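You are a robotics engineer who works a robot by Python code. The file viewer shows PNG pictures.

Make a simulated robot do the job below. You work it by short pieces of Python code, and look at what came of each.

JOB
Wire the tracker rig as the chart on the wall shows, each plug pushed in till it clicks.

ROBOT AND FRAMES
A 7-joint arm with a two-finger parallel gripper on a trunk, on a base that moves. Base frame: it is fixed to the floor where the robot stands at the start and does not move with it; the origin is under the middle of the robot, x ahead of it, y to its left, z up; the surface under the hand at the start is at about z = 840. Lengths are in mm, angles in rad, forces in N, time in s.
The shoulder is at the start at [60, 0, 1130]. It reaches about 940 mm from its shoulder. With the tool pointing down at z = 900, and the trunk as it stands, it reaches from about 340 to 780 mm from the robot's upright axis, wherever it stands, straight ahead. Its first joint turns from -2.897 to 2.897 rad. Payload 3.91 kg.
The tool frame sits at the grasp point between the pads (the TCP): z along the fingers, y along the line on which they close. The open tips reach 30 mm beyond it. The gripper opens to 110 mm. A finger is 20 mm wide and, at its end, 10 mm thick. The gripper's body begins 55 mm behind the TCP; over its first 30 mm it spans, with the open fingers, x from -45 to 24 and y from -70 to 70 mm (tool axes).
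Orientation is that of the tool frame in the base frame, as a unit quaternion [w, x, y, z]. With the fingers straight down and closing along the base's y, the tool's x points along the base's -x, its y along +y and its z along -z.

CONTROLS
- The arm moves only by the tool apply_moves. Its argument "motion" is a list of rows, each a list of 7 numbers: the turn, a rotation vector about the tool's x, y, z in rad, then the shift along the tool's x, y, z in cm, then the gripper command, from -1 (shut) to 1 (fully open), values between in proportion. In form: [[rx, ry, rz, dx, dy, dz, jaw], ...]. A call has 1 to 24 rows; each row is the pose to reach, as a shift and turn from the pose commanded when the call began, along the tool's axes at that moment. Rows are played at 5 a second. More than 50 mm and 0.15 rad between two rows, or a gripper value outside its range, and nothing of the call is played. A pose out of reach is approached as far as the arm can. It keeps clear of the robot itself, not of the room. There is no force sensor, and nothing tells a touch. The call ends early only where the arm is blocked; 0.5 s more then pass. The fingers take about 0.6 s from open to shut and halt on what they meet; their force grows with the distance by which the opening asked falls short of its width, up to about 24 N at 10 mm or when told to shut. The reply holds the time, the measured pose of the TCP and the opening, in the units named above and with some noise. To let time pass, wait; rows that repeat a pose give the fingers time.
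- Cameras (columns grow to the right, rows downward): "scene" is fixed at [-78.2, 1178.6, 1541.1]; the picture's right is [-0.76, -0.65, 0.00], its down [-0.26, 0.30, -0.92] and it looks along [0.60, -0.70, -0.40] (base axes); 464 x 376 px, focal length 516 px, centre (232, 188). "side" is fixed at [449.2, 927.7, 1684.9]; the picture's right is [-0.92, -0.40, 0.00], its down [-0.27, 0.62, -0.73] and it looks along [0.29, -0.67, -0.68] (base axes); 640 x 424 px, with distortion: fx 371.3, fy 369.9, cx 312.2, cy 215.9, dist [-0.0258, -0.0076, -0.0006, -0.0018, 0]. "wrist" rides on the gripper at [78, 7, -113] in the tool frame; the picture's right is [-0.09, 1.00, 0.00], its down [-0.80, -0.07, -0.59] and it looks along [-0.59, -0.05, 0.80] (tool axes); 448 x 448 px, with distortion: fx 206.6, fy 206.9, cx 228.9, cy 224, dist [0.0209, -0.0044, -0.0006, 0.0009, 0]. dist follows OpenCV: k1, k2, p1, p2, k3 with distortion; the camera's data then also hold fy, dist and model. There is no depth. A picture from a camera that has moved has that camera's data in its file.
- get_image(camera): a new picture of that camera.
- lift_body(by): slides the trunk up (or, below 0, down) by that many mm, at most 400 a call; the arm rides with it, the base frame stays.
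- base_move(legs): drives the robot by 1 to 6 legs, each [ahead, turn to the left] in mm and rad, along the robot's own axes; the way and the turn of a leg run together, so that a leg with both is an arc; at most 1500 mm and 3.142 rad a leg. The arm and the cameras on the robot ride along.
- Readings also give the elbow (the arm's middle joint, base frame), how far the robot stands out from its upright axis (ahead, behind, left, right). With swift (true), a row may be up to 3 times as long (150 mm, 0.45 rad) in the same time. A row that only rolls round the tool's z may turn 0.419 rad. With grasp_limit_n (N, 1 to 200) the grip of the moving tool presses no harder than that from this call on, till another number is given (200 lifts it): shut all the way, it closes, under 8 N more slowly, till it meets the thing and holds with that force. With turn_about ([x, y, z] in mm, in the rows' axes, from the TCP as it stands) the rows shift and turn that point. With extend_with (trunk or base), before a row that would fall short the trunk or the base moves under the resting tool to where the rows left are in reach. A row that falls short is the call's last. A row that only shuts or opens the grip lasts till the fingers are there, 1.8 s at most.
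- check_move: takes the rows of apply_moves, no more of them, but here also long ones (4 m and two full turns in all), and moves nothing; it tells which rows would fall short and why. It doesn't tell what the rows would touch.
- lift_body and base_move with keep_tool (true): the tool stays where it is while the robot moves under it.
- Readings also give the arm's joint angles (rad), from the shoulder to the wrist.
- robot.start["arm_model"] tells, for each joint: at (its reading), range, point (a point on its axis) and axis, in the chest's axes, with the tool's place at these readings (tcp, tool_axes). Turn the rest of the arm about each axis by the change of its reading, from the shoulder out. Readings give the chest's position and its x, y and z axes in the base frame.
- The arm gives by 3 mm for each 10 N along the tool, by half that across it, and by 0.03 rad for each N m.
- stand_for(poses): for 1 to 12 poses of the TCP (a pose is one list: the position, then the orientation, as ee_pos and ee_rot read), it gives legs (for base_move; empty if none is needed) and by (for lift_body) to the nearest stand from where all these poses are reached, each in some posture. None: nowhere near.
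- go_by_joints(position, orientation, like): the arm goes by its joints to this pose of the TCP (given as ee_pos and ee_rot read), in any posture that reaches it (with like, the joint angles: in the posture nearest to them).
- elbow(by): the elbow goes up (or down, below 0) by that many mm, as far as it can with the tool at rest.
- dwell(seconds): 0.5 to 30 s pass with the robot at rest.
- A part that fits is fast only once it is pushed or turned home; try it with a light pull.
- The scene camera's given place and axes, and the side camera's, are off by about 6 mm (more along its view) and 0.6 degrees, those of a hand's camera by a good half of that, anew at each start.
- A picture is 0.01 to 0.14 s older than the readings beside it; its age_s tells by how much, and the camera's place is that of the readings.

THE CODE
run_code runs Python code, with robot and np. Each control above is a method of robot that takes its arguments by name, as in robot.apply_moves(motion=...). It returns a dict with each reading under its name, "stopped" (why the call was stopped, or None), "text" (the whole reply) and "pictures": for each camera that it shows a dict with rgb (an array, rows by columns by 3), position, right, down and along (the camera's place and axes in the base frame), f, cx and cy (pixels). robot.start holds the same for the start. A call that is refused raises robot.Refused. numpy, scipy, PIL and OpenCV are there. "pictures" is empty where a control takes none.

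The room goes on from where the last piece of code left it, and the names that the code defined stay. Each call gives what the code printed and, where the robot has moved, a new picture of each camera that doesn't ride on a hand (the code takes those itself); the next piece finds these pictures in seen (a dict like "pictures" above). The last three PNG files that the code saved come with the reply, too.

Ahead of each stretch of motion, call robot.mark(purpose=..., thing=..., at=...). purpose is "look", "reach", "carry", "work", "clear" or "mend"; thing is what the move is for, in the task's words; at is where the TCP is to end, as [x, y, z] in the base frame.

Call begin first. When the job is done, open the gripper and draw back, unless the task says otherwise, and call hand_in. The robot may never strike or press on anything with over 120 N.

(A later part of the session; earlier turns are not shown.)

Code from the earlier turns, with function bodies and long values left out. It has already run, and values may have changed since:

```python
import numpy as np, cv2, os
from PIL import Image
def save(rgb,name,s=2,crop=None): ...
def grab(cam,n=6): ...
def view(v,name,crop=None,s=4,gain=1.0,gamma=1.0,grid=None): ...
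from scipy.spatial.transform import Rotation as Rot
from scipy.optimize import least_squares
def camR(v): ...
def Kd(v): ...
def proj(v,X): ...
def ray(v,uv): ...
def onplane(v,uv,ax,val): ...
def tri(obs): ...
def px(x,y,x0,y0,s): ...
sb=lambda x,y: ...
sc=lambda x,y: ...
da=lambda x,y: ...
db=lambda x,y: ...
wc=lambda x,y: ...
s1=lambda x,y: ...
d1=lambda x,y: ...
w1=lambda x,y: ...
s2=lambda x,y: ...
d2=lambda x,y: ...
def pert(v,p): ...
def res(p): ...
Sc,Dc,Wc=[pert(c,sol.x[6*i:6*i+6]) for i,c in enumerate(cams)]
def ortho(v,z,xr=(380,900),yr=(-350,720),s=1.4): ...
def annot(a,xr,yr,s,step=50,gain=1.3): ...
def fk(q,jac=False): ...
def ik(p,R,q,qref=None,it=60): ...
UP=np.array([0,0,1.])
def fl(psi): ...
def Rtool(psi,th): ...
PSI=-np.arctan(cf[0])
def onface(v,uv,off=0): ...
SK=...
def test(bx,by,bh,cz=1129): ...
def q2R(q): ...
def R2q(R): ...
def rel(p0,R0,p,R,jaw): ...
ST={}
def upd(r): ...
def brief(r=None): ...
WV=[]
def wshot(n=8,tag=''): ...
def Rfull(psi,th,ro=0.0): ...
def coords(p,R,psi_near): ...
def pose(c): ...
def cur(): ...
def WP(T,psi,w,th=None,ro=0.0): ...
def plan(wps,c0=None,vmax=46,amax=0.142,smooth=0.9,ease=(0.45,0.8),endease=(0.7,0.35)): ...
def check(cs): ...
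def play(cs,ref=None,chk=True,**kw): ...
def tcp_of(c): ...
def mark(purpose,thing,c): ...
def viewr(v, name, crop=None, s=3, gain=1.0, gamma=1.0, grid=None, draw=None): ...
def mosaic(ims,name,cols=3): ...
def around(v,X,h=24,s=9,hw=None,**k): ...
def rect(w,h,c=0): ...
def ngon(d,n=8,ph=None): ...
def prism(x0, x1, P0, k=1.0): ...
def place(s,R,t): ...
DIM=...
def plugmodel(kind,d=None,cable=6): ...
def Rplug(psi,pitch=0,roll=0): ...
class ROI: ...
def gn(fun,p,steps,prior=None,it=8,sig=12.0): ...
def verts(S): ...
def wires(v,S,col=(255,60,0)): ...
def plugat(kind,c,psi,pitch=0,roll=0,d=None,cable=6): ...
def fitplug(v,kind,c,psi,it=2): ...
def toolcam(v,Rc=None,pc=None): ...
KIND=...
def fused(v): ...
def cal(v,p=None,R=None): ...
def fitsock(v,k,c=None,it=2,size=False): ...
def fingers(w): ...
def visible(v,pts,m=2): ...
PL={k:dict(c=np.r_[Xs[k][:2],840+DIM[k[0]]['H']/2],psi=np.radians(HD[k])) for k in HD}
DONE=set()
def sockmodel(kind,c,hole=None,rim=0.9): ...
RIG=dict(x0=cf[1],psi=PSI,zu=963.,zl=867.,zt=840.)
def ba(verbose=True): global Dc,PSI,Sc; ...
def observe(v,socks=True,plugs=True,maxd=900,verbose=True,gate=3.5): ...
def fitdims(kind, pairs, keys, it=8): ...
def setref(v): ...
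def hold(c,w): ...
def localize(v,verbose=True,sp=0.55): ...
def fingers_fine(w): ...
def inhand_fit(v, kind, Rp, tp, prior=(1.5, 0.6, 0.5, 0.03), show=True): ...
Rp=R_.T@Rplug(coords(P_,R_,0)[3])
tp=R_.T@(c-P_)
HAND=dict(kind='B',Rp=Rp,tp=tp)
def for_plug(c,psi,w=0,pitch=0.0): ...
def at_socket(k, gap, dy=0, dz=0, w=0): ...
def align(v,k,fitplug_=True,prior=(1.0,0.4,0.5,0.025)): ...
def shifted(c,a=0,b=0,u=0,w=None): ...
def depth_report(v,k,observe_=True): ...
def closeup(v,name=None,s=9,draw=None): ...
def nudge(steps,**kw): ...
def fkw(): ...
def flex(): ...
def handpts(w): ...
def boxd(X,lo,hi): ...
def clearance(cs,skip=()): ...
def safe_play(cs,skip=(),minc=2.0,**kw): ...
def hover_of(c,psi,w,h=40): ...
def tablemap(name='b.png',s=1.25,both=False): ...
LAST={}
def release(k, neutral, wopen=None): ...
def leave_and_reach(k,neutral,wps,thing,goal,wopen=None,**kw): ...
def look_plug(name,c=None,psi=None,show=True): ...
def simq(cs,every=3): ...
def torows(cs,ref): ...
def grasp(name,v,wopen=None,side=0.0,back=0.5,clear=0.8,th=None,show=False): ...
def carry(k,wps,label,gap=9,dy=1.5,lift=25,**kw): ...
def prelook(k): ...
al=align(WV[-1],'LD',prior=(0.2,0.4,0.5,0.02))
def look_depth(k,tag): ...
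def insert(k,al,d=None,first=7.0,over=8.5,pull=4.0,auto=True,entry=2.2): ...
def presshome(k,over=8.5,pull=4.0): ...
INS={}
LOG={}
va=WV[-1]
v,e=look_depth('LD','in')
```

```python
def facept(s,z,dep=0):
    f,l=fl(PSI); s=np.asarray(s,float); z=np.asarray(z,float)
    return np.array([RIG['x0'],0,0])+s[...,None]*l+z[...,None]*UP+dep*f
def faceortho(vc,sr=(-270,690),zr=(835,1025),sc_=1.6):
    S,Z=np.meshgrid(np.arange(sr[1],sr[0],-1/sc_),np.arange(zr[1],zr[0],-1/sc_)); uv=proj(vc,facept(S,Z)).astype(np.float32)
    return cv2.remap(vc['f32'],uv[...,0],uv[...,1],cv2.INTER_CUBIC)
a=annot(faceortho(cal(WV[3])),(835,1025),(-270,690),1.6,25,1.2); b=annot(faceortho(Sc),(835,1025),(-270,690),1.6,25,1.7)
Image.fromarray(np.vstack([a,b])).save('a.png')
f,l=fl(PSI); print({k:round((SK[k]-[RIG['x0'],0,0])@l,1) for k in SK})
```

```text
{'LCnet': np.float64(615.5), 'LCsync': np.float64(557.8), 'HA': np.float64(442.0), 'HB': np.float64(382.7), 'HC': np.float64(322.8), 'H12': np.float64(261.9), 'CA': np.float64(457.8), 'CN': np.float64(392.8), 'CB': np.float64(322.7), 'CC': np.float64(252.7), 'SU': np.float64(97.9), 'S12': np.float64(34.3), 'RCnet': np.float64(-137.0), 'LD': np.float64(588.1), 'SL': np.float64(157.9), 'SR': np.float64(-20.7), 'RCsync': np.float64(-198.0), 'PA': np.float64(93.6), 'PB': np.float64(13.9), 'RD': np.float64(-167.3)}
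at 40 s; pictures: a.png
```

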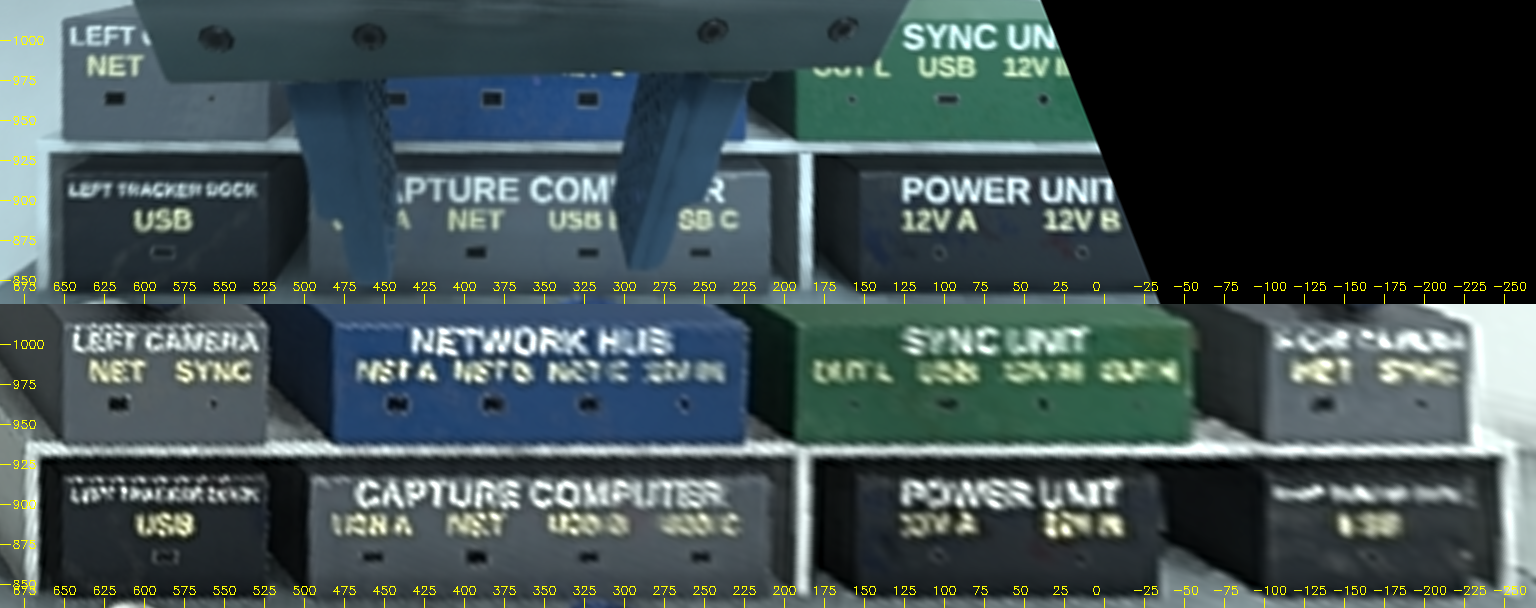

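```python
UNITS=[(525,648,0),(212,493,0),(-35,145,0),(-228,-108,0),(526,650,1),(225,480,1),(-58,185,1),(-226,-108,1)]
def freemask(vc,plug=True,m=1):
    mk=np.zeros((448,448),np.uint8); cv2.fillPoly(mk,[np.array([[50,304],[60,272],[76,257],[374,240],[390,260],[390,290],[447,372],[447,447],[0,447],[0,370]],np.int32)],1)
    S=fingers(vc['w']+1)+([place(s,HAND['Rp'],HAND['tp']) for s in plugmodel(HAND['kind'])] if plug else [])
    S=[place(s,vc['Rt'],vc['P']) for s in S]; f,l=fl(PSI)
    for k in DONE:
        if np.linalg.norm(SK[k]-vc['position'])<330: S+=plugat(KIND[k],SK[k]-f*DIM[KIND[k]]['L']/2,PSI)
    for s in S: cv2.fillConvexPoly(mk,cv2.convexHull(np.round(proj(vc,verts([s]))).astype(np.int32)),1)
    return cv2.dilate(mk,np.ones((2*m+1,2*m+1),np.uint8))==0
def track(vA,vB,verbose=False):
    A=cal(vA); mA=freemask(A); gA=cv2.GaussianBlur(vA['f32'].mean(2),(0,0),0.6); gB=cv2.GaussianBlur(vB['f32'].mean(2),(0,0),0.6)
    pB,RB=fused(vB); pat=[]
    from scipy.ndimage import map_coordinates as mc
    def samp(g,uv): return mc(g,[uv[...,1],uv[...,0]],order=1,mode='nearest')
    def ok(m,uv):
        u=np.round(uv).astype(int); ins=(u>3).all(-1)&(u<444).all(-1); u=np.clip(u,0,447); return ins&m[u[...,1],u[...,0]]
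    B0=cal(vB,pB,RB); mB=freemask(B0,m=2)
    for s0,s1,up_ in UNITS:
        for s in np.arange(s0+2,s1-12,14.):
            for z0,z1 in ((878,897),(897,915)):
                S,Z=np.meshgrid(np.arange(s,s+14,0.9),np.arange(z0,z1,0.9)+96*up_); X=facept(S.ravel(),Z.ravel())
                if np.linalg.norm(X[0]-A['position'])>340: continue
                uA=proj(A,X); g=ok(mA,uA)&ok(mB,proj(B0,X))
                if g.sum()<60: continue
                a=samp(gA,uA[g])
                if a.std()>7: pat.append((X[g],(a-a.mean())/a.std()))
    if len(pat)<2: return None
    XX=np.vstack([p[0] for p in pat]); aa=np.concatenate([p[1] for p in pat]); idx=np.concatenate([np.full(len(p[1]),i) for i,p in enumerate(pat)]); cnt=np.bincount(idx)
    def res(q):
        b=samp(gB,proj(cal(vB,pB+q[3:],RB@Rot.from_rotvec(q[:3]).as_matrix()),XX)); b=b-(np.bincount(idx,b)/cnt)[idx]; b=b/np.sqrt(np.bincount(idx,b*b)/cnt+1e-6)[idx]
        return np.r_[(b-aa)/1.0,q[:3]/0.0015,q[3:]/0.7]
    s=least_squares(res,np.zeros(6),x_scale=[.001]*3+[.3]*3,diff_step=None,loss='soft_l1',f_scale=0.4,jac=lambda q:np.array([(res(q+e)-res(q-e))/(2*e.sum()) for e in np.diag([.0005]*3+[.1]*3)]).T)
    q=s.x; sd=np.sqrt(np.diag(np.linalg.inv(s.jac.T@s.jac)))
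    if verbose: print(' track patches',len(pat),'rms',np.sqrt(np.mean(s.fun[:-6]**2)).round(2),np.round(q[3:],2),'sd',np.round(sd[3:],2))
    return pB+q[3:],RB@Rot.from_rotvec(q[:3]).as_matrix()
def depth_by(vA,vB,k,verbose=False):
    t=track(vA,vB,verbose)
    if t is None: print(' no track'); return depth_report(vB,k)
    observe(vB,plugs=False,maxd=330,verbose=False); vB['obs'].pop(k,None); vB['fit']=t; return depth_report(vB,k,observe_=False)
tags=[v['tag'] for v in WV]; print(tags)
for v in WV[-4:]: print(v['tag']); depth_by(WV[-5],v,'LD',True)
print('pull against home'); depth_by(WV[-2],WV[-1],'LD',True)
```

```text
['start', 'stand', 'stand low', 'way1', 'hover B1a', 'grasp B1a', 'pre CN', 'in4 CN', 'in10 CN', 'in18 CN', 'in21 CN', 'pull CN', 'hover W1b', 'grasp W1b', 'pre LD', 'in LD', 'in LD', 'home LD', 'pull LD']
in LD
 track patches 14 rms 0.1 [-0.25  0.05 -0.17] sd [0.27 0.12 0.15]
 tip if not slipped (in,left,up) [ 1.62 -0.19 -0.02] n obs 1
in LD
 track patches 13 rms 0.11 [-0.12 -0.3   0.76] sd [0.22 0.11 0.14]
 tip if not slipped (in,left,up) [ 5.71 -0.12  0.1 ] n obs 1
home LD
 track patches 13 rms 0.11 [-0.09  0.06 -0.31] sd [0.23 0.11 0.14]
 tip if not slipped (in,left,up) [ 6.23 -0.09  0.14] n obs 1
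pull LD
 track patches 13 rms 0.12 [ 0.09  0.2  -0.75] sd [0.27 0.13 0.16]
 tip if not slipped (in,left,up) [ 5.63 -0.28  0.17] n obs 1
pull against home
 track patches 17 rms 0.09 [ 0.14  0.15 -0.77] sd [0.22 0.1  0.12]
 tip if not slipped (in,left,up) [ 5.68 -0.33  0.15] n obs 1
at 40 s; pictures: none, as the robot has not moved
```

```python
def plugshift(vA,vB,box=None):
    # shift of the plug's rear end in the wrist picture, px (right, down)
    x0,y0,x1,y1=box or (216,181,232,196)
    from scipy.ndimage import map_coordinates as mc
    gA=cv2.GaussianBlur(vA['f32'].mean(2),(0,0),0.6); gB=cv2.GaussianBlur(vB['f32'].mean(2),(0,0),0.6); Y,X=np.mgrid[y0:y1,x0:x1].astype(float)
    nz=lambda a:(a-a.mean())/a.std(); a=nz(gA[y0:y1,x0:x1]).ravel()
    s=least_squares(lambda p:nz(mc(gB,[Y+p[1],X+p[0]],order=3)).ravel()-a,[0,0],diff_step=None,jac='3-point',x_scale=0.3); return np.round(s.x,2),round(float(np.sqrt(np.mean(s.fun**2))),2)
for i in (13,15,16,17,18): print(WV[i]['tag'],plugshift(WV[14],WV[i],(216,184,232,196)),plugshift(WV[14],WV[i],(220,205,232,213)))
for i in (5,7,8,9,10,11): print(WV[i]['tag'],plugshift(WV[6],WV[i],(216,184,232,196)))
hb=dict(HAND); HAND.update(kind='B',Rp=Rp,tp=tp); DONE.discard('CN')
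for i in (7,8,9,10,11): print(WV[i]['tag']); depth_by(WV[6],WV[i],'CN',True)
HAND.update(hb); DONE.add('CN')
```

```text
grasp W1b (array([0.66, 2.58]), 1.02) (array([1.35, 1.47]), 0.21)
in LD (array([ 0.02, -0.36]), 0.08) (array([1.88, 0.23]), 0.13)
in LD (array([ 0.04, -0.35]), 0.09) (array([1.56, 0.04]), 0.17)
home LD (array([ 0.02, -0.36]), 0.08) (array([ 1.64, -0.01]), 0.17)
pull LD (array([ 0.11, -0.27]), 0.1) (array([1.64, 0.07]), 0.17)
grasp B1a (array([0.08, 0.12]), 0.38)
in4 CN (array([-0.11, -0.01]), 0.08)
in10 CN (array([-0.06,  0.  ]), 0.08)
in18 CN (array([-0.  , -0.01]), 0.12)
in21 CN (array([-0.05, -0.01]), 0.08)
pull CN (array([-0.07, -0.05]), 0.06)
in4 CN
 track patches 16 rms 0.13 [-0.7   0.78  0.19] sd [0.04 0.07 0.07]
 tip if not slipped (in,left,up) [ 1.41  0.07 -0.24] n obs 3
in10 CN
 track patches 16 rms 0.15 [-0.17 -0.45 -0.23] sd [0.04 0.07 0.06]
 tip if not slipped (in,left,up) [ 5.62  0.26 -0.25] n obs 3
in18 CN
 track patches 16 rms 0.15 [-0.44  0.26 -0.35] sd [0.04 0.07 0.05]
 tip if not slipped (in,left,up) [11.17  0.21 -0.25] n obs 3
in21 CN
 track patches 16 rms 0.15 [ 0.26 -0.57 -0.01] sd [0.04 0.07 0.06]
 tip if not slipped (in,left,up) [11.23  0.17 -0.28] n obs 3
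pull CN
 track patches 16 rms 0.15 [-0.4  -0.52  0.13] sd [0.04 0.07 0.06]
 tip if not slipped (in,left,up) [11.14  0.13 -0.15] n obs 3
at 40 s; pictures: none, as the robot has not moved
```

```python
vpre=WV[14]
nudge([(-1.5,0,0)]); INS['cmd']-=1.5
v=wshot(10,'pull2 LD'); e=depth_by(vpre,v,'LD',True); print(INS['cmd'],plugshift(vpre,v,(216,184,232,196)))
```

```text
t 41.1 tip [869.9 585.9 867.2] psi -5.0 th 30.5 roll 0.1 w 14.8 q [-0.67  0.97 -0.08  1.13 -0.42  0.65  0.93] stop: None
  rows 1 err [ 4.1 -1.8 -1. ] [-0.0039  0.012   0.0009]
 track patches 14 rms 0.11 [-0.42  0.46  0.76] sd [0.25 0.13 0.14]
 tip if not slipped (in,left,up) [ 3.98 -0.52  0.06] n obs 1
0.7715500329034342 (array([ 0.09, -0.27]), 0.11)
at 41 s; pictures: scene, side
```

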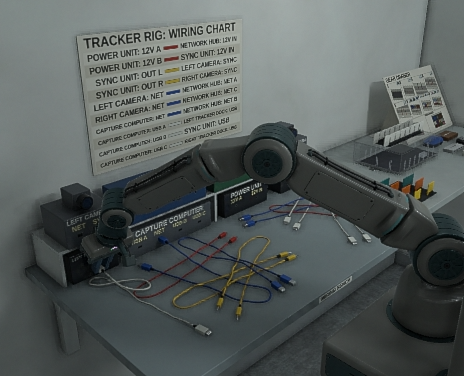

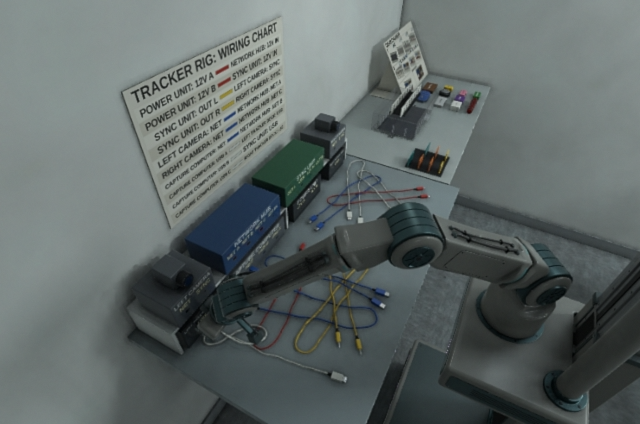

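```python
def goto_cmd(k,target,vref,step=3.5,tag='step',dy=0,dz=0):
    go=target-INS['cmd']; n=max(1,int(np.ceil(abs(go)/step))); c0=ST['cmd'].copy()
    cs=[shifted(c0,go*(i+1)/n,dy,dz) for i in range(n)]
    r=upd(robot.apply_moves(motion=torows(cs,pose(c0)))); ST['cmd']=cs[-1]; INS['cmd']=target
    if r['stopped']: print('STOPPED',r['text'])
    v=wshot(8,tag+' '+k); t=track(vref,v)
    if t is None: observe(v,plugs=False,maxd=330,verbose=False); v['obs'].pop(k,None); localize(v,False)
    else: v['fit']=t; v['obs']={}
    P_,R_=v['fit']; d=DIM[KIND[k]]; f,l=fl(PSI); tip=P_+R_@(HAND['tp']+HAND['Rp']@[d['L']/2+d['tl'],0,0]); e=np.array([f,l,UP])@(tip-SK[k])
    er=cur()-ST['cmd']; sh=plugshift(vref,v,(216,184,232,196))
    print(' cmd %.1f depth %.2f lag %.1f  left %.2f up %.2f | read err'%(target,e[0],target-e[0],e[1],e[2]),np.round(er[:3],1),np.round(er[3:6]*1000),'plug px',sh,'w',ST['w'],'' if t else 'NO TRACK'); return v,e
c_home=shifted(ST['cmd'],6.3-INS['cmd'])
mark('mend','white cable plug in LEFT TRACKER DOCK: USB',c_home)
v,e=goto_cmd('LD',-6,vpre,dy=0.0)
for tgt in (6,10,14,17.5):
    v,e=goto_cmd('LD',tgt,vpre)
    if tgt==10 and e[0]<2.5: break
```

```text
cmd -6.0 depth -6.10 lag 0.1  left -1.65 up 0.20 | read err [ 0.4 -2.1  0.2] [-5.  2. -3.] plug px (array([ 0.09, -0.32]), 0.08) w 14.8 
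 cmd 6.0 depth 1.07 lag 4.9  left -0.50 up 0.01 | read err [-4.9 -0.5  0.4] [ -3. -11.  -4.] plug px (array([ 0.1 , -0.37]), 0.07) w 14.8 
 cmd 10.0 depth 5.54 lag 4.5  left -0.16 up 0.18 | read err [-3.7  0.3 -0.6] [ -4. -11.  -2.] plug px (array([ 0.06, -0.34]), 0.08) w 14.8 
 cmd 14.0 depth 6.28 lag 7.7  left -0.16 up 0.10 | read err [-7.6 -1.  -0.8] [ -5. -14.  -4.] plug px (array([ 0.05, -0.36]), 0.08) w 14.8 
 cmd 17.5 depth 6.43 lag 11.1  left -0.06 up 0.08 | read err [-10.9  -0.7  -0.7] [ -5. -25.  -7.] plug px (array([ 0.1 , -0.41]), 0.1) w 14.8
at 46 s; pictures: scene, side
```

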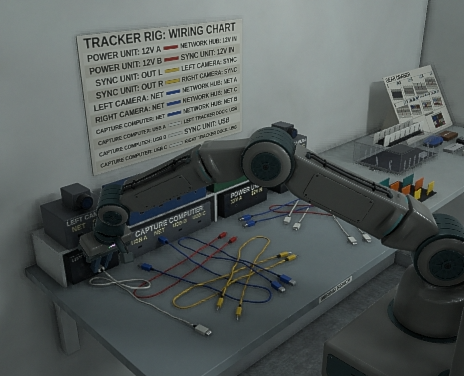

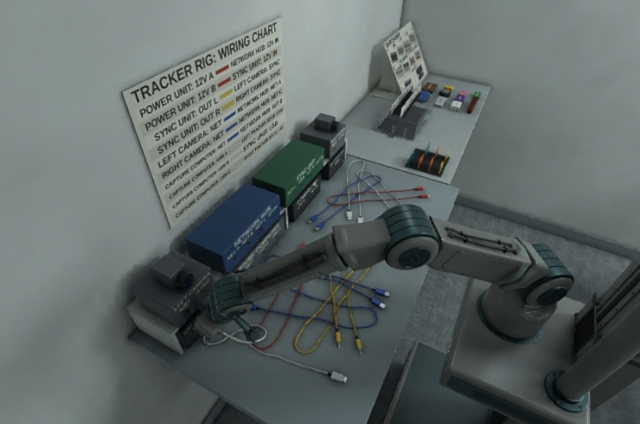

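```python
mark('work','white cable plug in LEFT TRACKER DOCK: USB',c_home)
v,e=goto_cmd('LD',4.3,vpre,step=5)
if e[0]>6.0: v,e=goto_cmd('LD',3.3,vpre)
```

```text
cmd 4.3 depth 6.42 lag -2.1  left -0.15 up 0.13 | read err [ 2.3 -0.4 -1.3] [-1.  4.  4.] plug px (array([ 0.11, -0.3 ]), 0.07) w 14.8 
 cmd 3.3 depth 6.23 lag -2.9  left -0.15 up 0.18 | read err [ 3.1 -0.5 -1.4] [-3.  6.  4.] plug px (array([ 0.14, -0.29]), 0.08) w 14.8
at 47 s; pictures: scene, side
```

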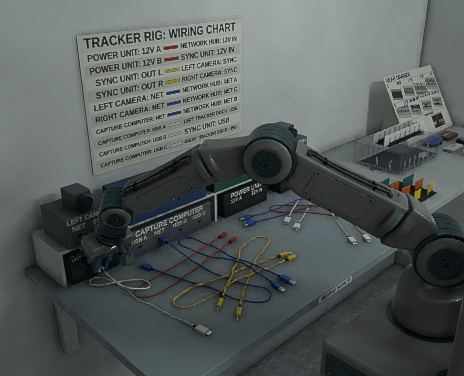

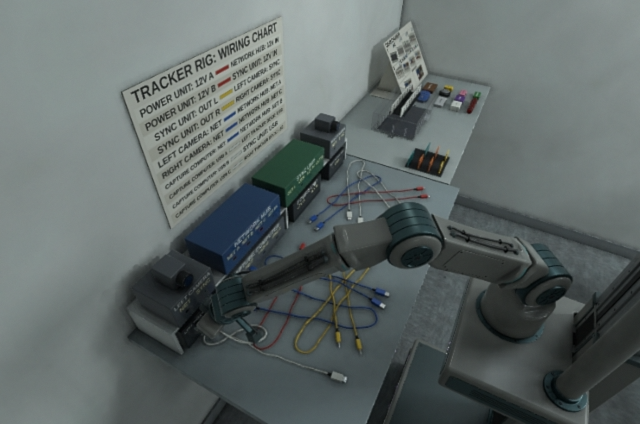

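```python
v,e=goto_cmd('LD',2.0,vpre)
```

```text
cmd 2.0 depth 5.45 lag -3.4  left -0.39 up 0.14 | read err [ 3.8 -0.6 -0.7] [ 0. 10.  2.] plug px (array([ 0.14, -0.27]), 0.11) w 14.8
at 48 s; pictures: scene, side
```

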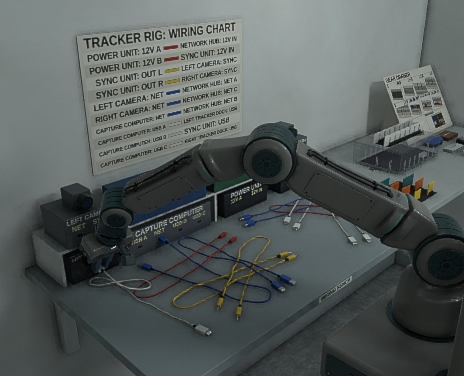

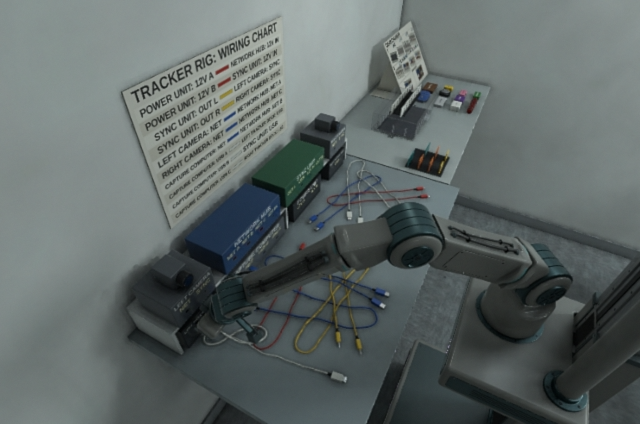

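```python
mark('mend','white cable plug in LEFT TRACKER DOCK: USB',c_home)
c0=ST['cmd'].copy(); steps=[(-2,0),(-6,0.4),(-7,0.8),(-3,0.9),(1,0.9),(5,0.7),(9,0.5),(13,0.4),(16,0.4)]
nudge([(a-INS['cmd'],b,0) for a,b in steps]); INS['cmd']=16.0
v=wshot(8,'home LD'); e=depth_by(vpre,v,'LD')
mark('work','white cable plug in LEFT TRACKER DOCK: USB',c_home)
if e[0]>5.8: v,e=goto_cmd('LD',4.4,vpre,step=4.5)
vc=cal(v); f,l=fl(PSI); cc=SK['CN']-f*DIM['B']['L']/2
c2,ps2,e2=fitplug(vc,'B',cc,PSI,it=1); print('CN plug offset',np.array([f,l])@(c2-cc),np.degrees(ps2-PSI),e2)
mosaic([around(vc,cc,22,12,gain=1.4),closeup(v,s=8)],'a.png',2)
```

```text
t 49.6 tip [871.4 586.9 868.7] psi -5.1 th 28.8 roll -0.4 w 14.8 q [-0.64  1.   -0.05  1.06 -0.39  0.71  0.88] stop: None
  rows 9 err [-9.6  0.   0.6] [-0.0054 -0.0188 -0.0063]
 tip if not slipped (in,left,up) [ 6.28 -0.02  0.13] n obs 1
 cmd 4.4 depth 6.25 lag -1.8  left -0.07 up 0.17 | read err [ 1.9 -0.1 -0.3] [0. 4. 1.] plug px (array([ 0.12, -0.29]), 0.08) w 14.8 
CN plug offset [-0.54935896  3.73462673] -10.427230939132865 10.212246798013911
at 50 s; pictures: scene, side, a.png
```

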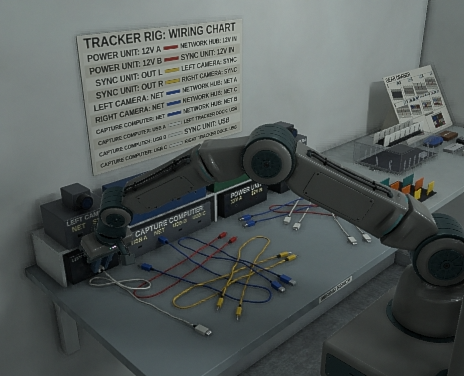

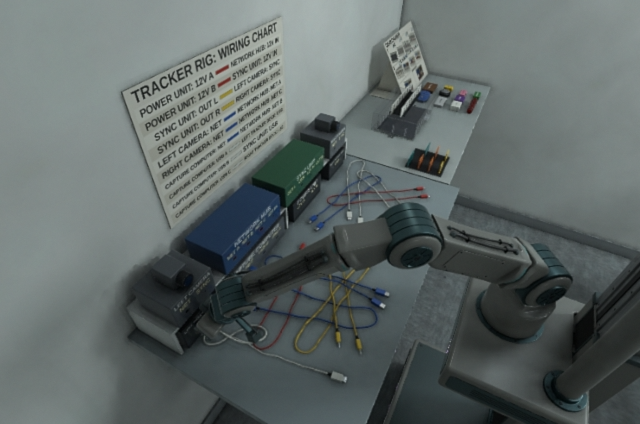

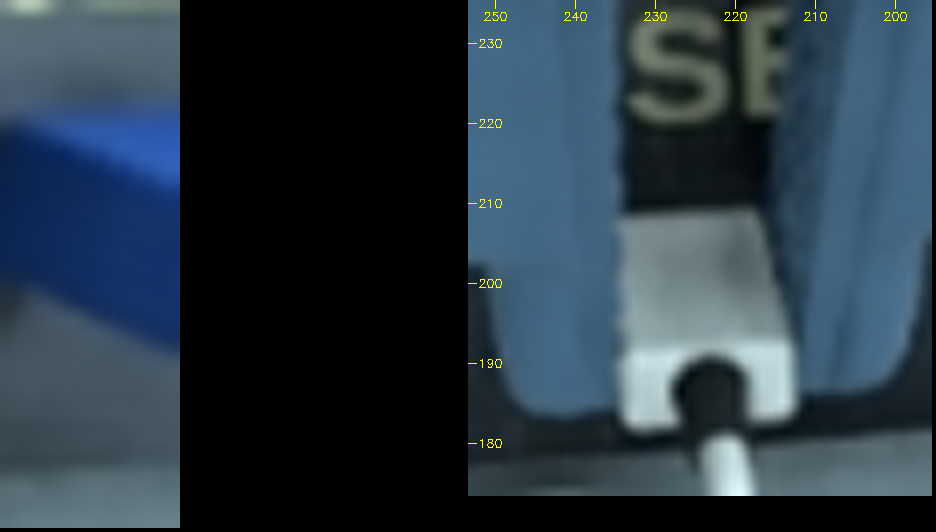

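```python
DONE.add('LD'); INS['neutral']=2.3
def fixedview(cam):
    g=grab(cam,2); vv=dict(Dc if cam=='side' else Sc); vv['f32']=g['f32']; vv['rgb']=g['rgb']; LAST[cam]=vv; return vv
def refind(name,cam='side',c=None,psi=None):
    vv=fixedview(cam); c0=np.r_[(PL[name]['c'] if c is None else c)[:2],RIG['zt']+DIM[name[0]]['H']/2]
    c,ps,e=fitplug(vv,name[0],c0,PL[name]['psi'] if psi is None else psi); print(name,'by',cam,np.round(c,1),'psi %.1f e %.1f'%(np.degrees(ps),e),'moved',np.round(c-c0,1)); PL[name]=dict(c=c,psi=ps); return c,ps
c,ps=refind('W1a'); h=hover_of(c,ps,34); th=np.radians(18)
leave_and_reach('LD',2.3,[WP([770,585,915],np.radians(20),30,th=th),WP([600,572,910],np.radians(140),34,th=th),h],'white cable plug',WP(c,ps,34))
v=look_plug('W1a'); tablemap()
```

```text
W1a by side [538.6 573.  845.5] psi 183.9 e 7.7 moved [0.5 3.2 0. ]
 clearance {'rig': (12.7, 0)} then {}
t 51.7 tip [870.2 586.7 868. ] psi -4.7 th 29.8 roll -0.3 w 29.8 q [-0.66  0.98 -0.07  1.1  -0.4   0.67  0.9 ] stop: None
  rows 2 err [-1.6 -0.9 -0.1] [ 0.0008  0.0001 -0.005 ]
t 57.8 tip [546.7 573.7 886.1] psi -176.2 th 30.2 roll -0.2 w 33.3 q [-0.02  1.1   1.16  1.53 -0.55  1.44 -2.05] stop: None
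  rows 26 err [-1.9  0.  -0.7] [-0.0021  0.0027 -0.0031]
W1a [538.8 568.7 845.5] psi 185.6 e 5.9 moved [ 0.2 -4.3  0. ] socket obs 0
at 58 s; pictures: scene, side, a.png, b.png
```

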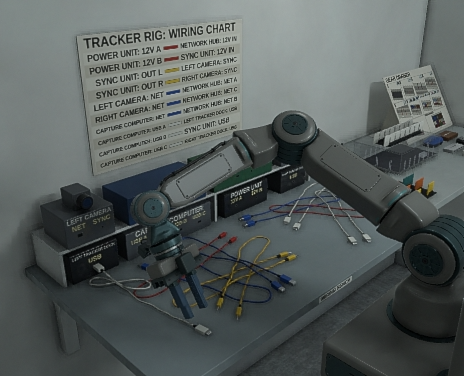

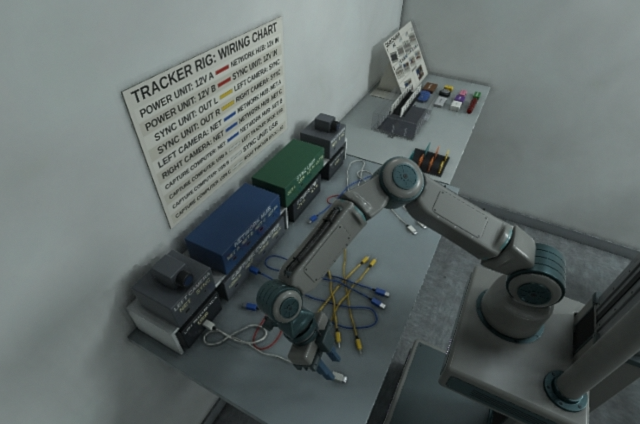

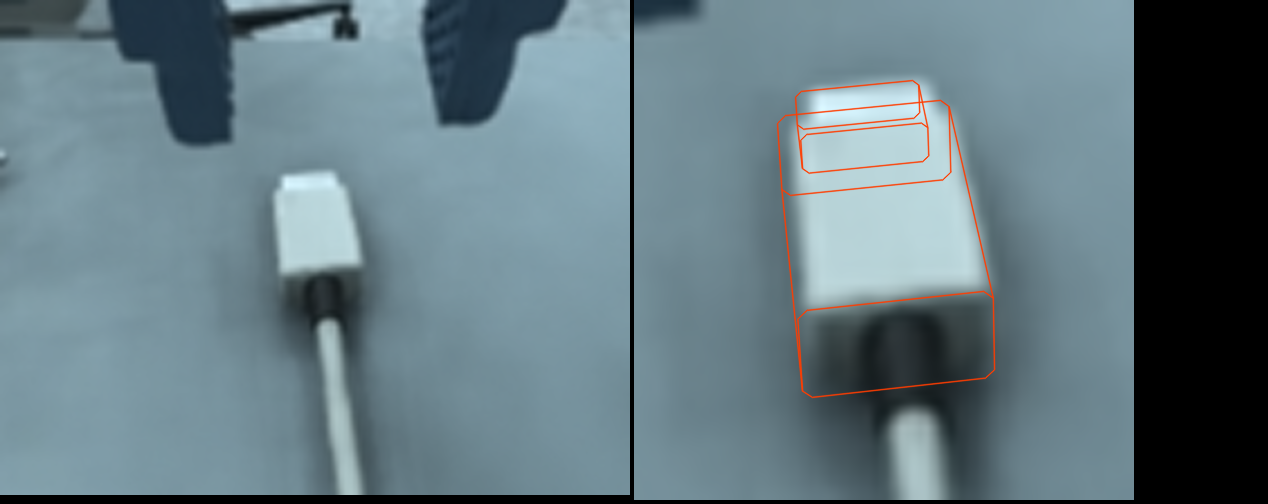

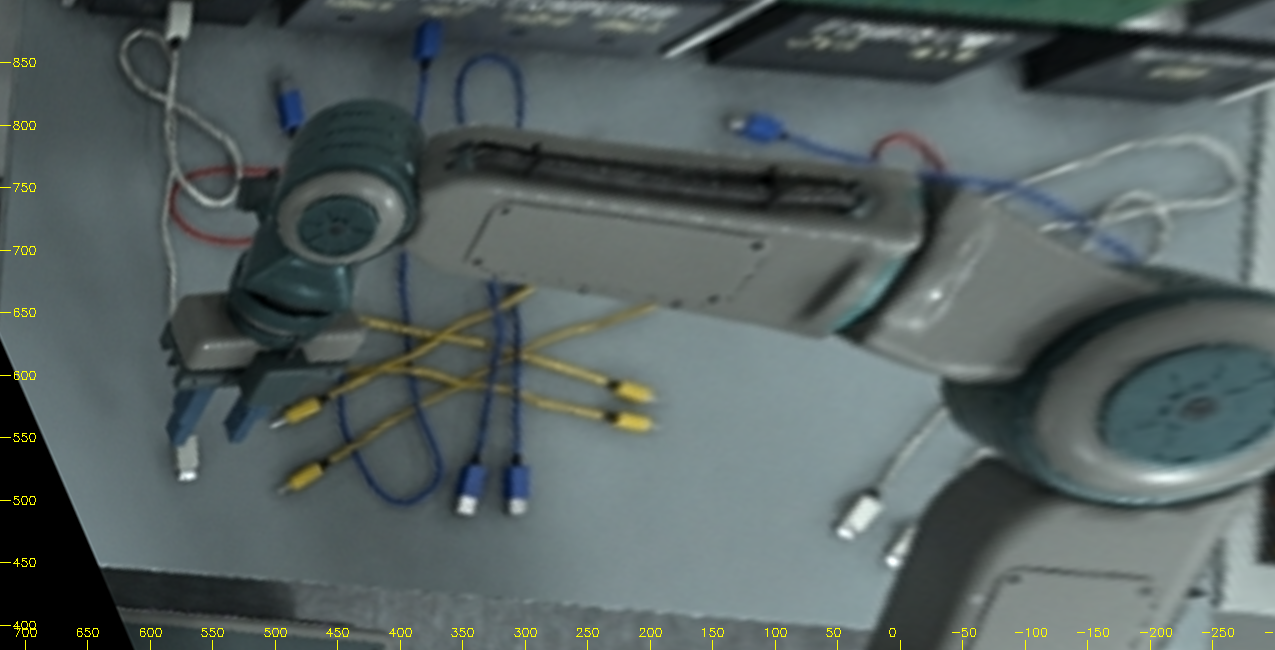

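```python
def prelook(k,prior=(0.2,0.4,0.5,0.02)):
    v=wshot(14,'pre '+k); observe(v,plugs=False,maxd=340); v['obs'].pop(k,None); localize(v)
    al=align(v,k,prior=prior); al['v']=v; mosaic(al['ims']+[viewr(v,None,(130,130,320,260),2.6,1.2,0.9)],'a.png',3); print(' elbow',ST['r']['elbow']); return al
v=grasp('W1a',WV[-1])
al=carry('CA',[WP([575,520,900],np.radians(130),0,th=np.radians(20)),WP([700,440,895],np.radians(15),0,th=np.radians(26))],'white cable plug to CAPTURE COMPUTER: USB A')
```

```text
clearance {'table_f': (0.8, 5)}
t 59.4 tip [541.2 569.6 847.2] psi -174.7 th 30.1 roll 0.2 w 15.0 q [-0.03  1.14  1.12  1.57 -0.6   1.38 -2.07] stop: None
  rows 6 err [1.9 0.8 0.6] [-0.0048  0.001   0.0042]
 tp [-0.78  0.   31.84]
 in hand d(along,across,up,pitch) [-0.865 -0.034 -0.184 -0.012] sd [0.578 0.084 0.324 0.007] e 8.0
 clearance {'table_f': (14.5, 0)}
t 65.9 tip [844.9 461.9 870. ] psi -4.5 th 30.5 roll -0.3 w 15.1 q [-0.67  0.79 -0.31  1.53 -0.08  0.37  0.56] stop: None
  rows 27 err [0.5 1.6 1.3] [ 0.0047  0.0075 -0.0056]
pre CA | CB 0.9/0.1
 localized [-0.46 -0.24 -0.25] [0.  0.1 0.3] rms 0.08
 plug d(along,across,up,pitch) [ 0.116 -0.138 -0.887  0.006] socket d(y,z) [-0.11 -0.07] sd [0.19 0.06 0.16 0.01 0.28 0.32] e 10.3
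 socket-tip (ahead,left,up): map [ 8.99 -3.45 -1.76] picture [ 8.87 -3.42 -1.07]
 elbow [438.6, 409.1, 1272.7]
at 66 s; pictures: scene, side, a.png
```

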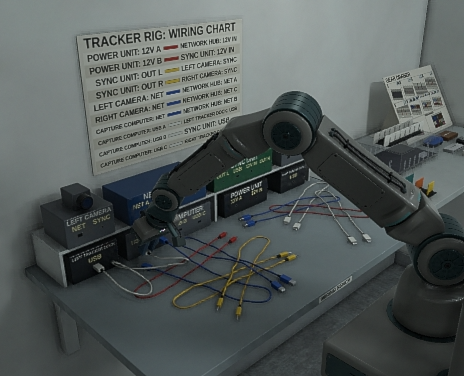

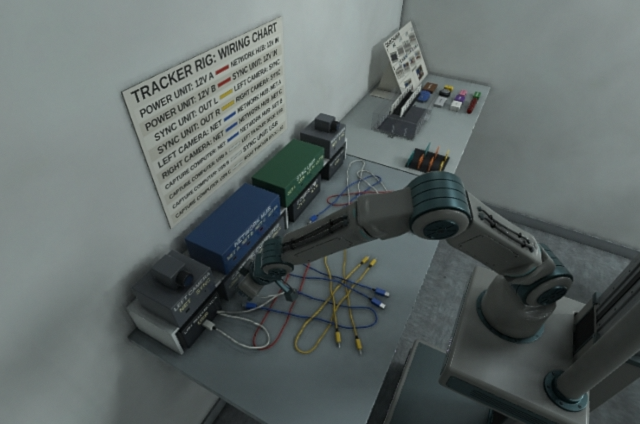

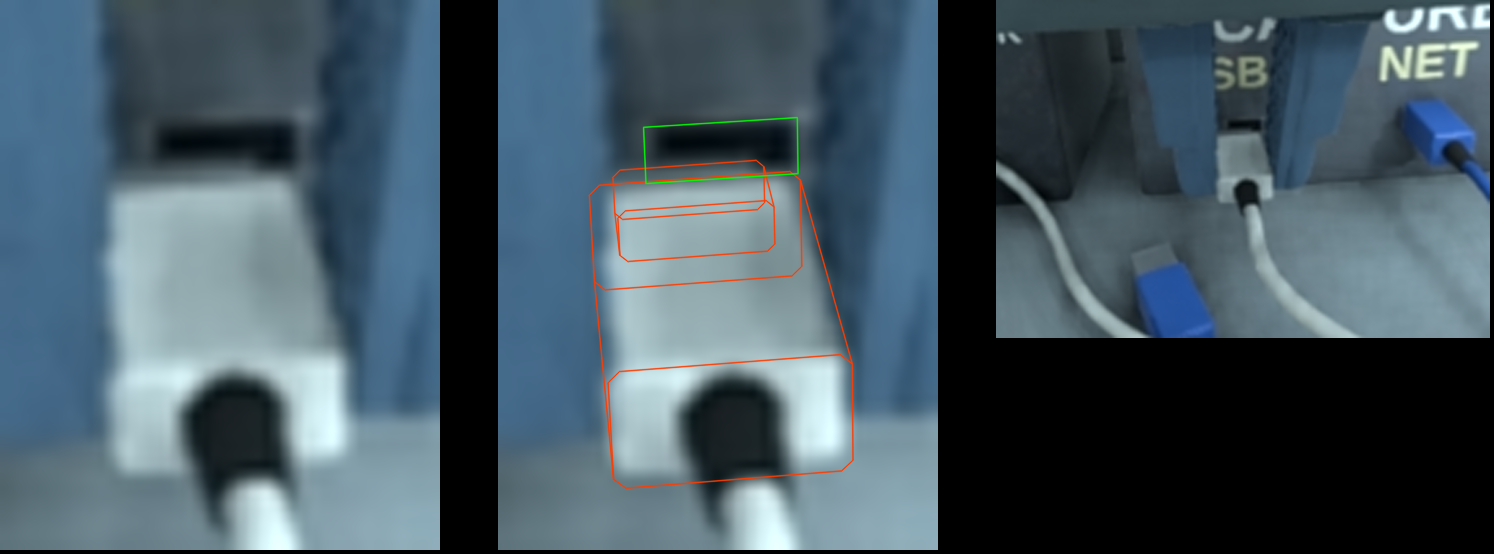

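```python
PULL=dict(B=3.5,W=1.9,R=1.9,Y=1.9)
def measure(k,vref,tag):
    v=wshot(8,tag+' '+k); t=track(vref,v)
    if t is None: observe(v,plugs=False,maxd=330,verbose=False); v['obs'].pop(k,None); localize(v,False)
    else: v['fit']=t; v['obs']={}
    P_,R_=v['fit']; d=DIM[KIND[k]]; f,l=fl(PSI); tip=P_+R_@(HAND['tp']+HAND['Rp']@[d['L']/2+d['tl'],0,0]); e=np.array([f,l,UP])@(tip-SK[k])
    er=cur()-ST['cmd']; hw=int(min(d['W'],14)/2/0.8); sh=plugshift(vref,v,(223-hw,183,224+hw,196))
    print(' %s cmd %.1f depth %.2f (of %.1f) lag %.1f left %.2f up %.2f | read'%(tag,INS['cmd'],e[0],d['tl'],INS['cmd']-e[0],e[1],e[2]),np.round(er[:3],1),np.round(er[3:6]*1000),'plug px',sh[0],sh[1],'w',ST['w'],'' if t else 'NO TRACK'); return v,e,sh[0]
def raw(cs,ref):
    r=upd(robot.apply_moves(motion=torows(cs,ref))); ST['cmd']=cs[-1].copy(); ST['psi']=cs[-1][3]; ST['wcmd']=cs[-1][6]
    if r['stopped']: print('STOPPED',r['text'])
    return r
def slide(target,step=3.5,dy=0,dz=0):
    go=target-INS['cmd']; n=max(1,int(np.ceil(abs(go)/step))); c0=ST['cmd'].copy()
    r=raw([shifted(c0,go*(i+1)/n,dy*(i+1)/n,dz*(i+1)/n) for i in range(n)],pose(c0)); INS['cmd']=target; return r
def insert(k,al,d=None,first=8.5,over=9.5,entry=2.5):
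    kind=KIND[k]; tl=DIM[kind]['tl']; v0=al['v']; setref(v0); c0=cur(); d=0.5*(al['map']+al['pic']) if d is None else np.array(d,float); print(' correction',np.round(d,2))
    tgt=at_socket(k,0); dr=tgt[3:6]-c0[3:6]; dr[0]=(dr[0]+np.pi)%(2*np.pi)-np.pi
    tipt=HAND['tp']+HAND['Rp']@[DIM[kind]['L']/2+tl,0,0]; p,R=pose(c0); c1=c0.copy(); c1[3:6]+=dr; p1,R1=pose(c1); c1[:3]+=(p+R@tipt)-(p1+R1@tipt)
    mark('work',ST['thing']+' into its socket',shifted(c1,d[0]+tl,d[1],d[2]))
    r=raw([shifted(c1,a,d[1],d[2]) for a in (max(d[0]-5,0),d[0]-2,d[0]+1.5,d[0]+first/2+0.75,d[0]+first)],(p,R)); INS.update(cmd=first,v0=v0,ok=False)
    v1,e1,s1=measure(k,v0,'in'); ims=[closeup(v0,s=6),closeup(v1,s=6)]
    if e1[0]>entry and np.abs(s1).max()<1.0 and not r['stopped']: ims+=presshome(k,over)
    else: print('NOT PRESSED ON')
    mosaic(ims,'a.png',4); return INS['ok']
def presshome(k,over=9.5):
    kind=KIND[k]; tl=DIM[kind]['tl']; v0=INS['v0']
    r=slide(tl-0.5+over); v2,e2,s2=measure(k,v0,'home')
    if r['stopped']: return [closeup(v2,s=6)]
    slide(e2[0]-PULL[kind],step=5); v3,e3,s3=measure(k,v0,'pull'); INS['neutral']=e3[0]-INS['cmd']+0.3; LOG[k]=(e2,e3)
    INS['ok']=bool(abs(e2[0]-e3[0])<0.4 and e2[0]>tl-1.8 and np.abs(s3).max()<1.0); print(' OK' if INS['ok'] else ' CHECK IT')
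    return [closeup(v2,s=6),closeup(v3,s=6)]
insert('CA',al)
vc=cal(WV[-1]); f,l=fl(PSI); cc=SK['CN']-f*DIM['B']['L']/2
c2,ps2,e2=fitplug(vc,'B',cc,PSI,it=1); print('CN plug offset',np.array([f,l])@(c2-cc),np.degrees(ps2-PSI),e2)
cl=SK['LD']-f*DIM['W']['L']/2; c2,ps2,e2=fitplug(vc,'W',cl,PSI,it=1); print('LD plug offset',np.array([f,l])@(c2-cl),np.degrees(ps2-PSI),e2)
mosaic([around(vc,cc,24,10,gain=1.4),around(vc,cl,24,10,gain=1.4)],'b.png',2)
```

```text
correction [ 8.93 -3.44 -1.42]
 in cmd 8.5 depth 4.46 (of 6.8) lag 4.0 left -0.46 up 0.89 | read [-3.9  0.6  0.5] [-4. -7.  0.] plug px [ 0.17 -0.09] 0.08 w 15.0 
 home cmd 15.8 depth 6.86 (of 6.8) lag 8.9 left -0.31 up 0.82 | read [-8.9  1.4  0.5] [ -3. -22.  -5.] plug px [ 0.25 -0.19] 0.09 w 15.0 
 pull cmd 5.0 depth 6.82 (of 6.8) lag -1.9 left -0.32 up 0.88 | read [1.  0.9 0.3] [-2. -3.  6.] plug px [ 0.23 -0.16] 0.08 w 15.0 
 OK
CN plug offset [-1.10064245  1.3263788 ] 1.8825931085845973 14.465162858302575
LD plug offset [-0.90309531 -1.45959374] 0.8853414074324877 16.700327057508453
at 69 s; pictures: scene, side, a.png, b.png
```

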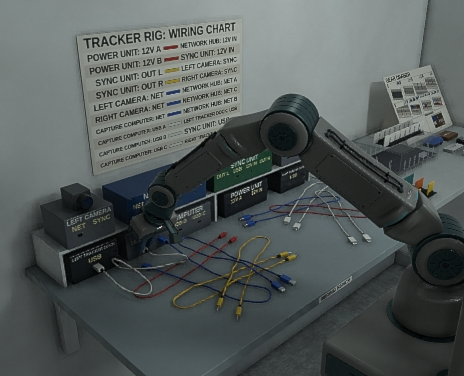

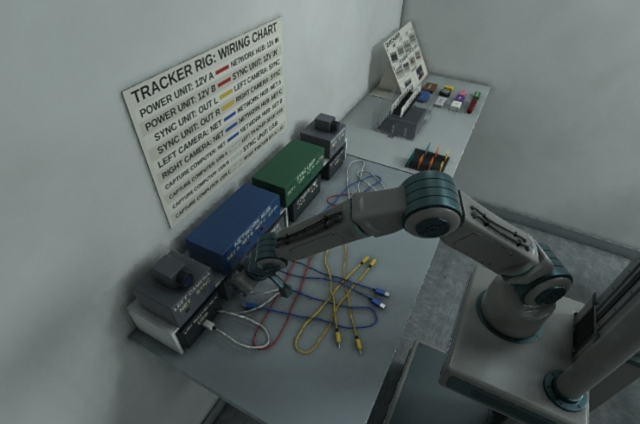

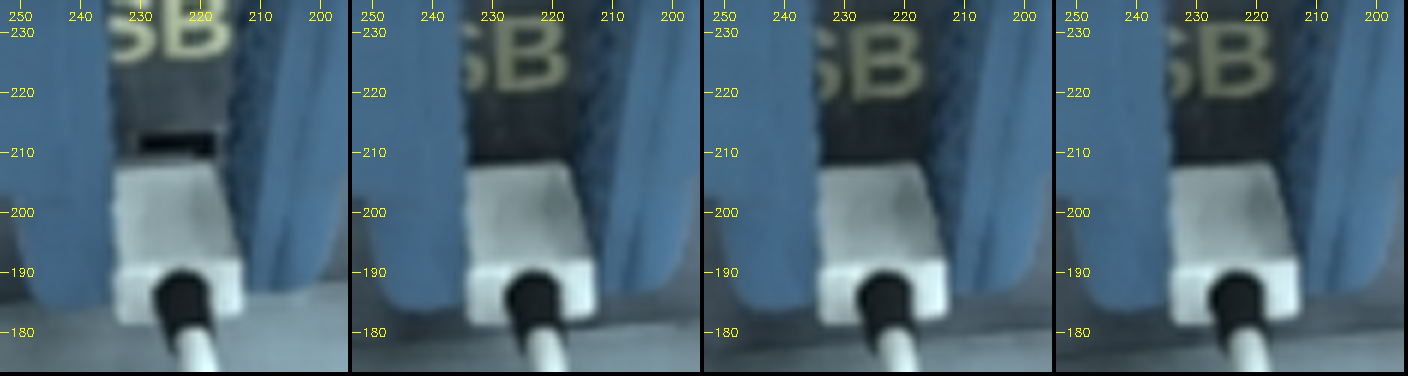

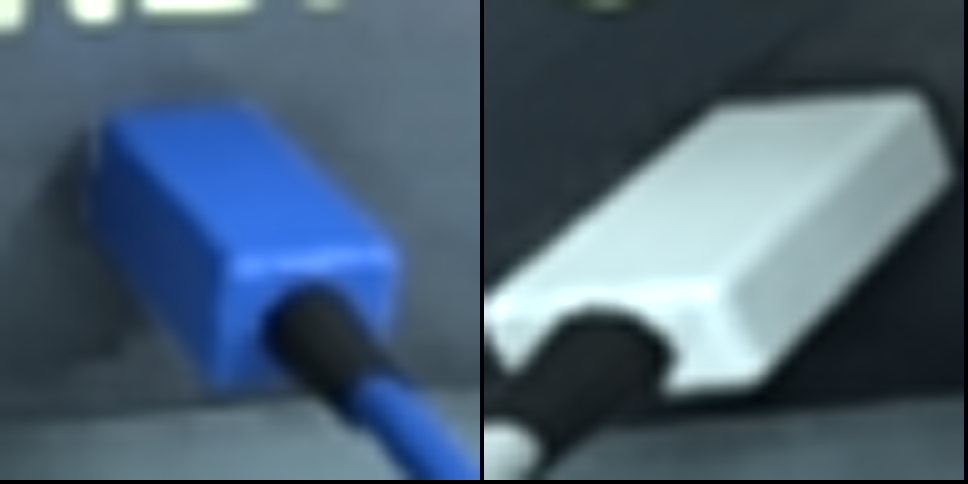

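```python
def nextplug(k,name,mids,thing,w=None,cam=None,psi=None,maptoo=True,**kw):
    DONE.add(k)
    if cam: refind(name,cam)
    c=PL[name]['c']; ps=PL[name]['psi'] if psi is None else psi; w=w or DIM[name[0]]['W']+16; h=hover_of(c,ps,w)
    leave_and_reach(k,INS['neutral'],[WP(m[:3],np.radians(m[3]),w,th=np.radians(m[4] if len(m)>4 else 22)) for m in mids]+[h],thing,WP(c,ps,w),**kw)
    v=look_plug(name,psi=ps)
    if maptoo: tablemap(s=1.0)
    return v
for k in PL: print(k,np.round(PL[k]['c']),round(np.degrees(PL[k]['psi'])),end=' | ')
v=nextplug('CA','B3b',[(775,400,920,5),(745,170,915,62)],'blue cable plug')
```

```text
B1b [810. 488. 846.] 8 | B2a [513. 308. 846.] 184 | B2b [514. 345. 846.] 167 | R1a [777. 242. 846.] -90 | R1b [738. 243. 846.] -85 | Y1a [571. 479. 846.] 120 | Y1b [518. 477. 846.] 122 | Y2a [586. 215. 846.] -112 | Y2b [562. 214. 846.] -102 | B3a [794. 109. 846.] 70 | B3b [763. 136. 846.] 73 | W2a [694.  47. 845.] 115 | W2b [651.  60. 845.] 109 | W3a [489.  32. 845.] 143 | W3b [466.  -7. 845.] 142 | R2a [ 507. -185.  846.] -143 | R2b [ 483. -147.  846.] -151 |  clearance {'rig': (13.1, 0)} then {'rig': (18.4, 9)}
t 69.7 tip [860.4 457.1 868.7] psi -4.9 th 29.9 roll 0.4 w 30.0 q [-0.62  0.82 -0.28  1.46 -0.07  0.4   0.54] stop: None
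  rows 2 err [ 0.2 -0.4 -0.3] [-0.0024 -0.0032  0.0062]
t 72.8 tip [758.4 125.7 885.6] psi 72.8 th 30.3 roll 0.1 w 30.0 q [ 0.79  0.89  0.72  1.47 -0.01  0.95 -1.62] stop: None
  rows 13 err [-1.4 -0.7 -1.2] [-0.0058  0.0056  0.0018]
B3b [763.3 133.  846.4] psi 72.4 e 8.6 moved [ 0.6 -3.   0. ] socket obs 0
at 73 s; pictures: scene, side, a.png, b.png
```

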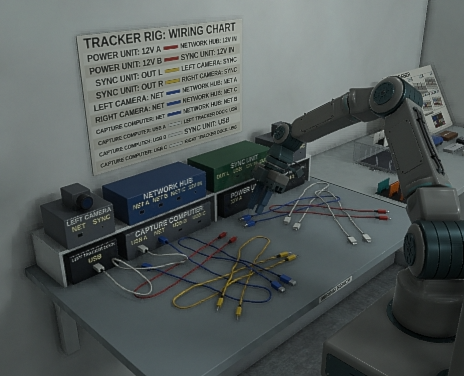

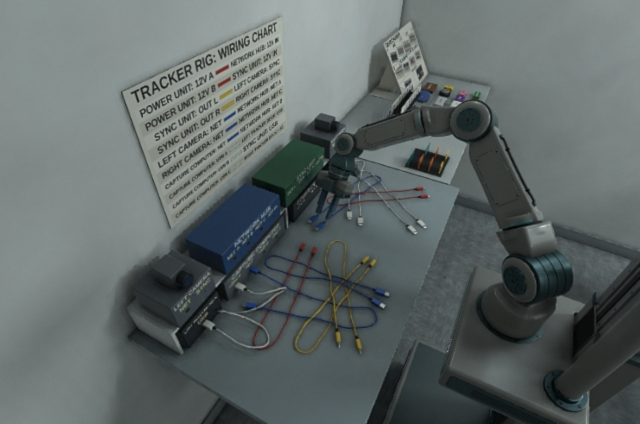

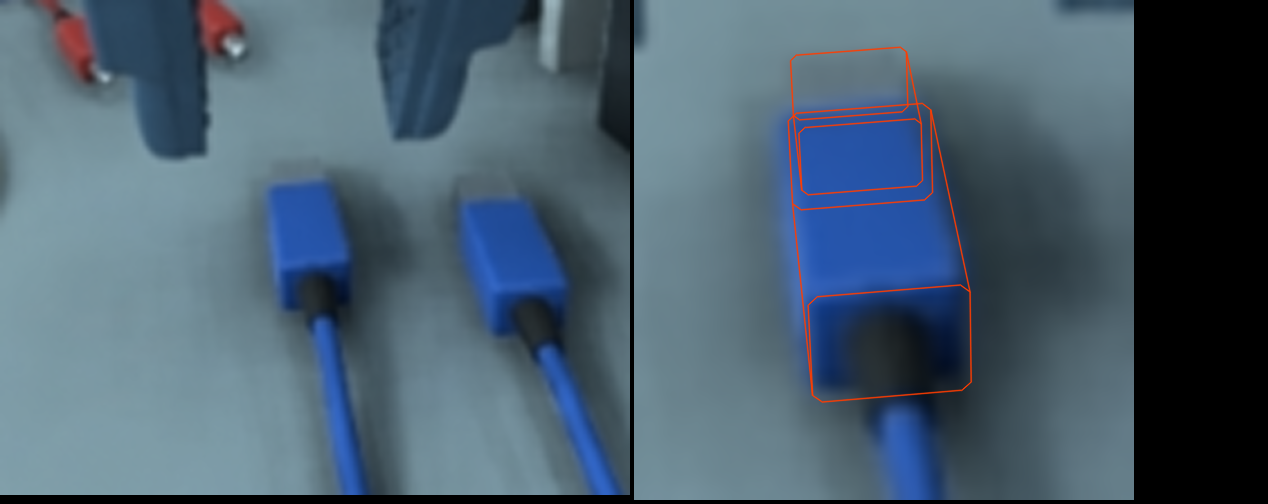

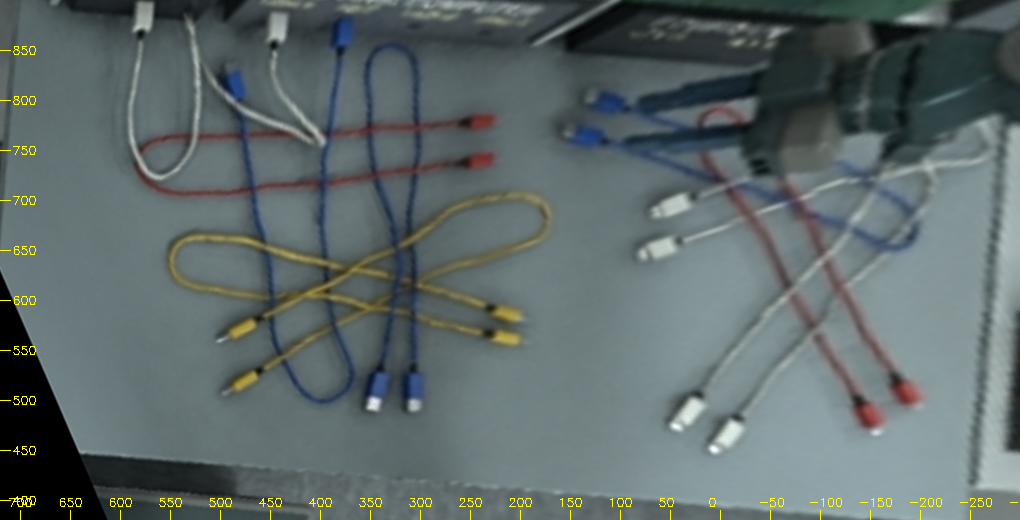

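```python
v=grasp('B3b',WV[-1],wopen=28)
al=carry('LCnet',[WP([705,270,905],np.radians(72),0,th=np.radians(25)),WP([690,520,945],np.radians(45),0,th=np.radians(25)),WP([770,618,965],np.radians(0),0)],'blue cable plug to LEFT CAMERA: NET'); tablemap(s=1.0)
```

```text
clearance {'rig': (15.8, 3), 'table_f': (0.8, 5)}
t 74.4 tip [763.5 133.1 847.4] psi 72.4 th 29.8 roll 0.0 w 13.0 q [ 0.76  0.95  0.69  1.49 -0.03  0.88 -1.62] stop: None
  rows 6 err [0.3 0.7 0.8] [ 0.0028 -0.0043  0.0007]
 tp [ 0.1   0.   30.89]
 in hand d(along,across,up,pitch) [ 0.233  0.021 -0.175 -0.002] sd [0.671 0.132 0.401 0.009] e 7.8
 clearance {'table_f': (13.2, 0)}
t 78.4 tip [855.  617.8 963.3] psi -4.7 th 29.5 roll 0.2 w 13.0 q [-0.79  0.9  -0.26  0.99 -0.14  0.86  0.74] stop: None
  rows 18 err [ 1.1  0.  -0.8] [ 0.001  -0.0051  0.0029]
pre LCnet | LCsync 0.8/0.2, HA 0.7/0.1
 localized [-0.14  0.27  0.5 ] [ 0.5 -0.1 -0.1] rms 0.31
 plug d(along,across,up,pitch) [ 0.03  -0.134  0.007 -0.011] socket d(y,z) [0.76 0.01] sd [0.19 0.11 0.18 0.01 0.35 0.37] e 4.6
 socket-tip (ahead,left,up): map [ 8.24 -2.25 -0.23] picture [ 8.22 -1.36  0.04]
 elbow [437.6, 462.1, 1238.4]
at 78 s; pictures: scene, side, a.png, b.png
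```

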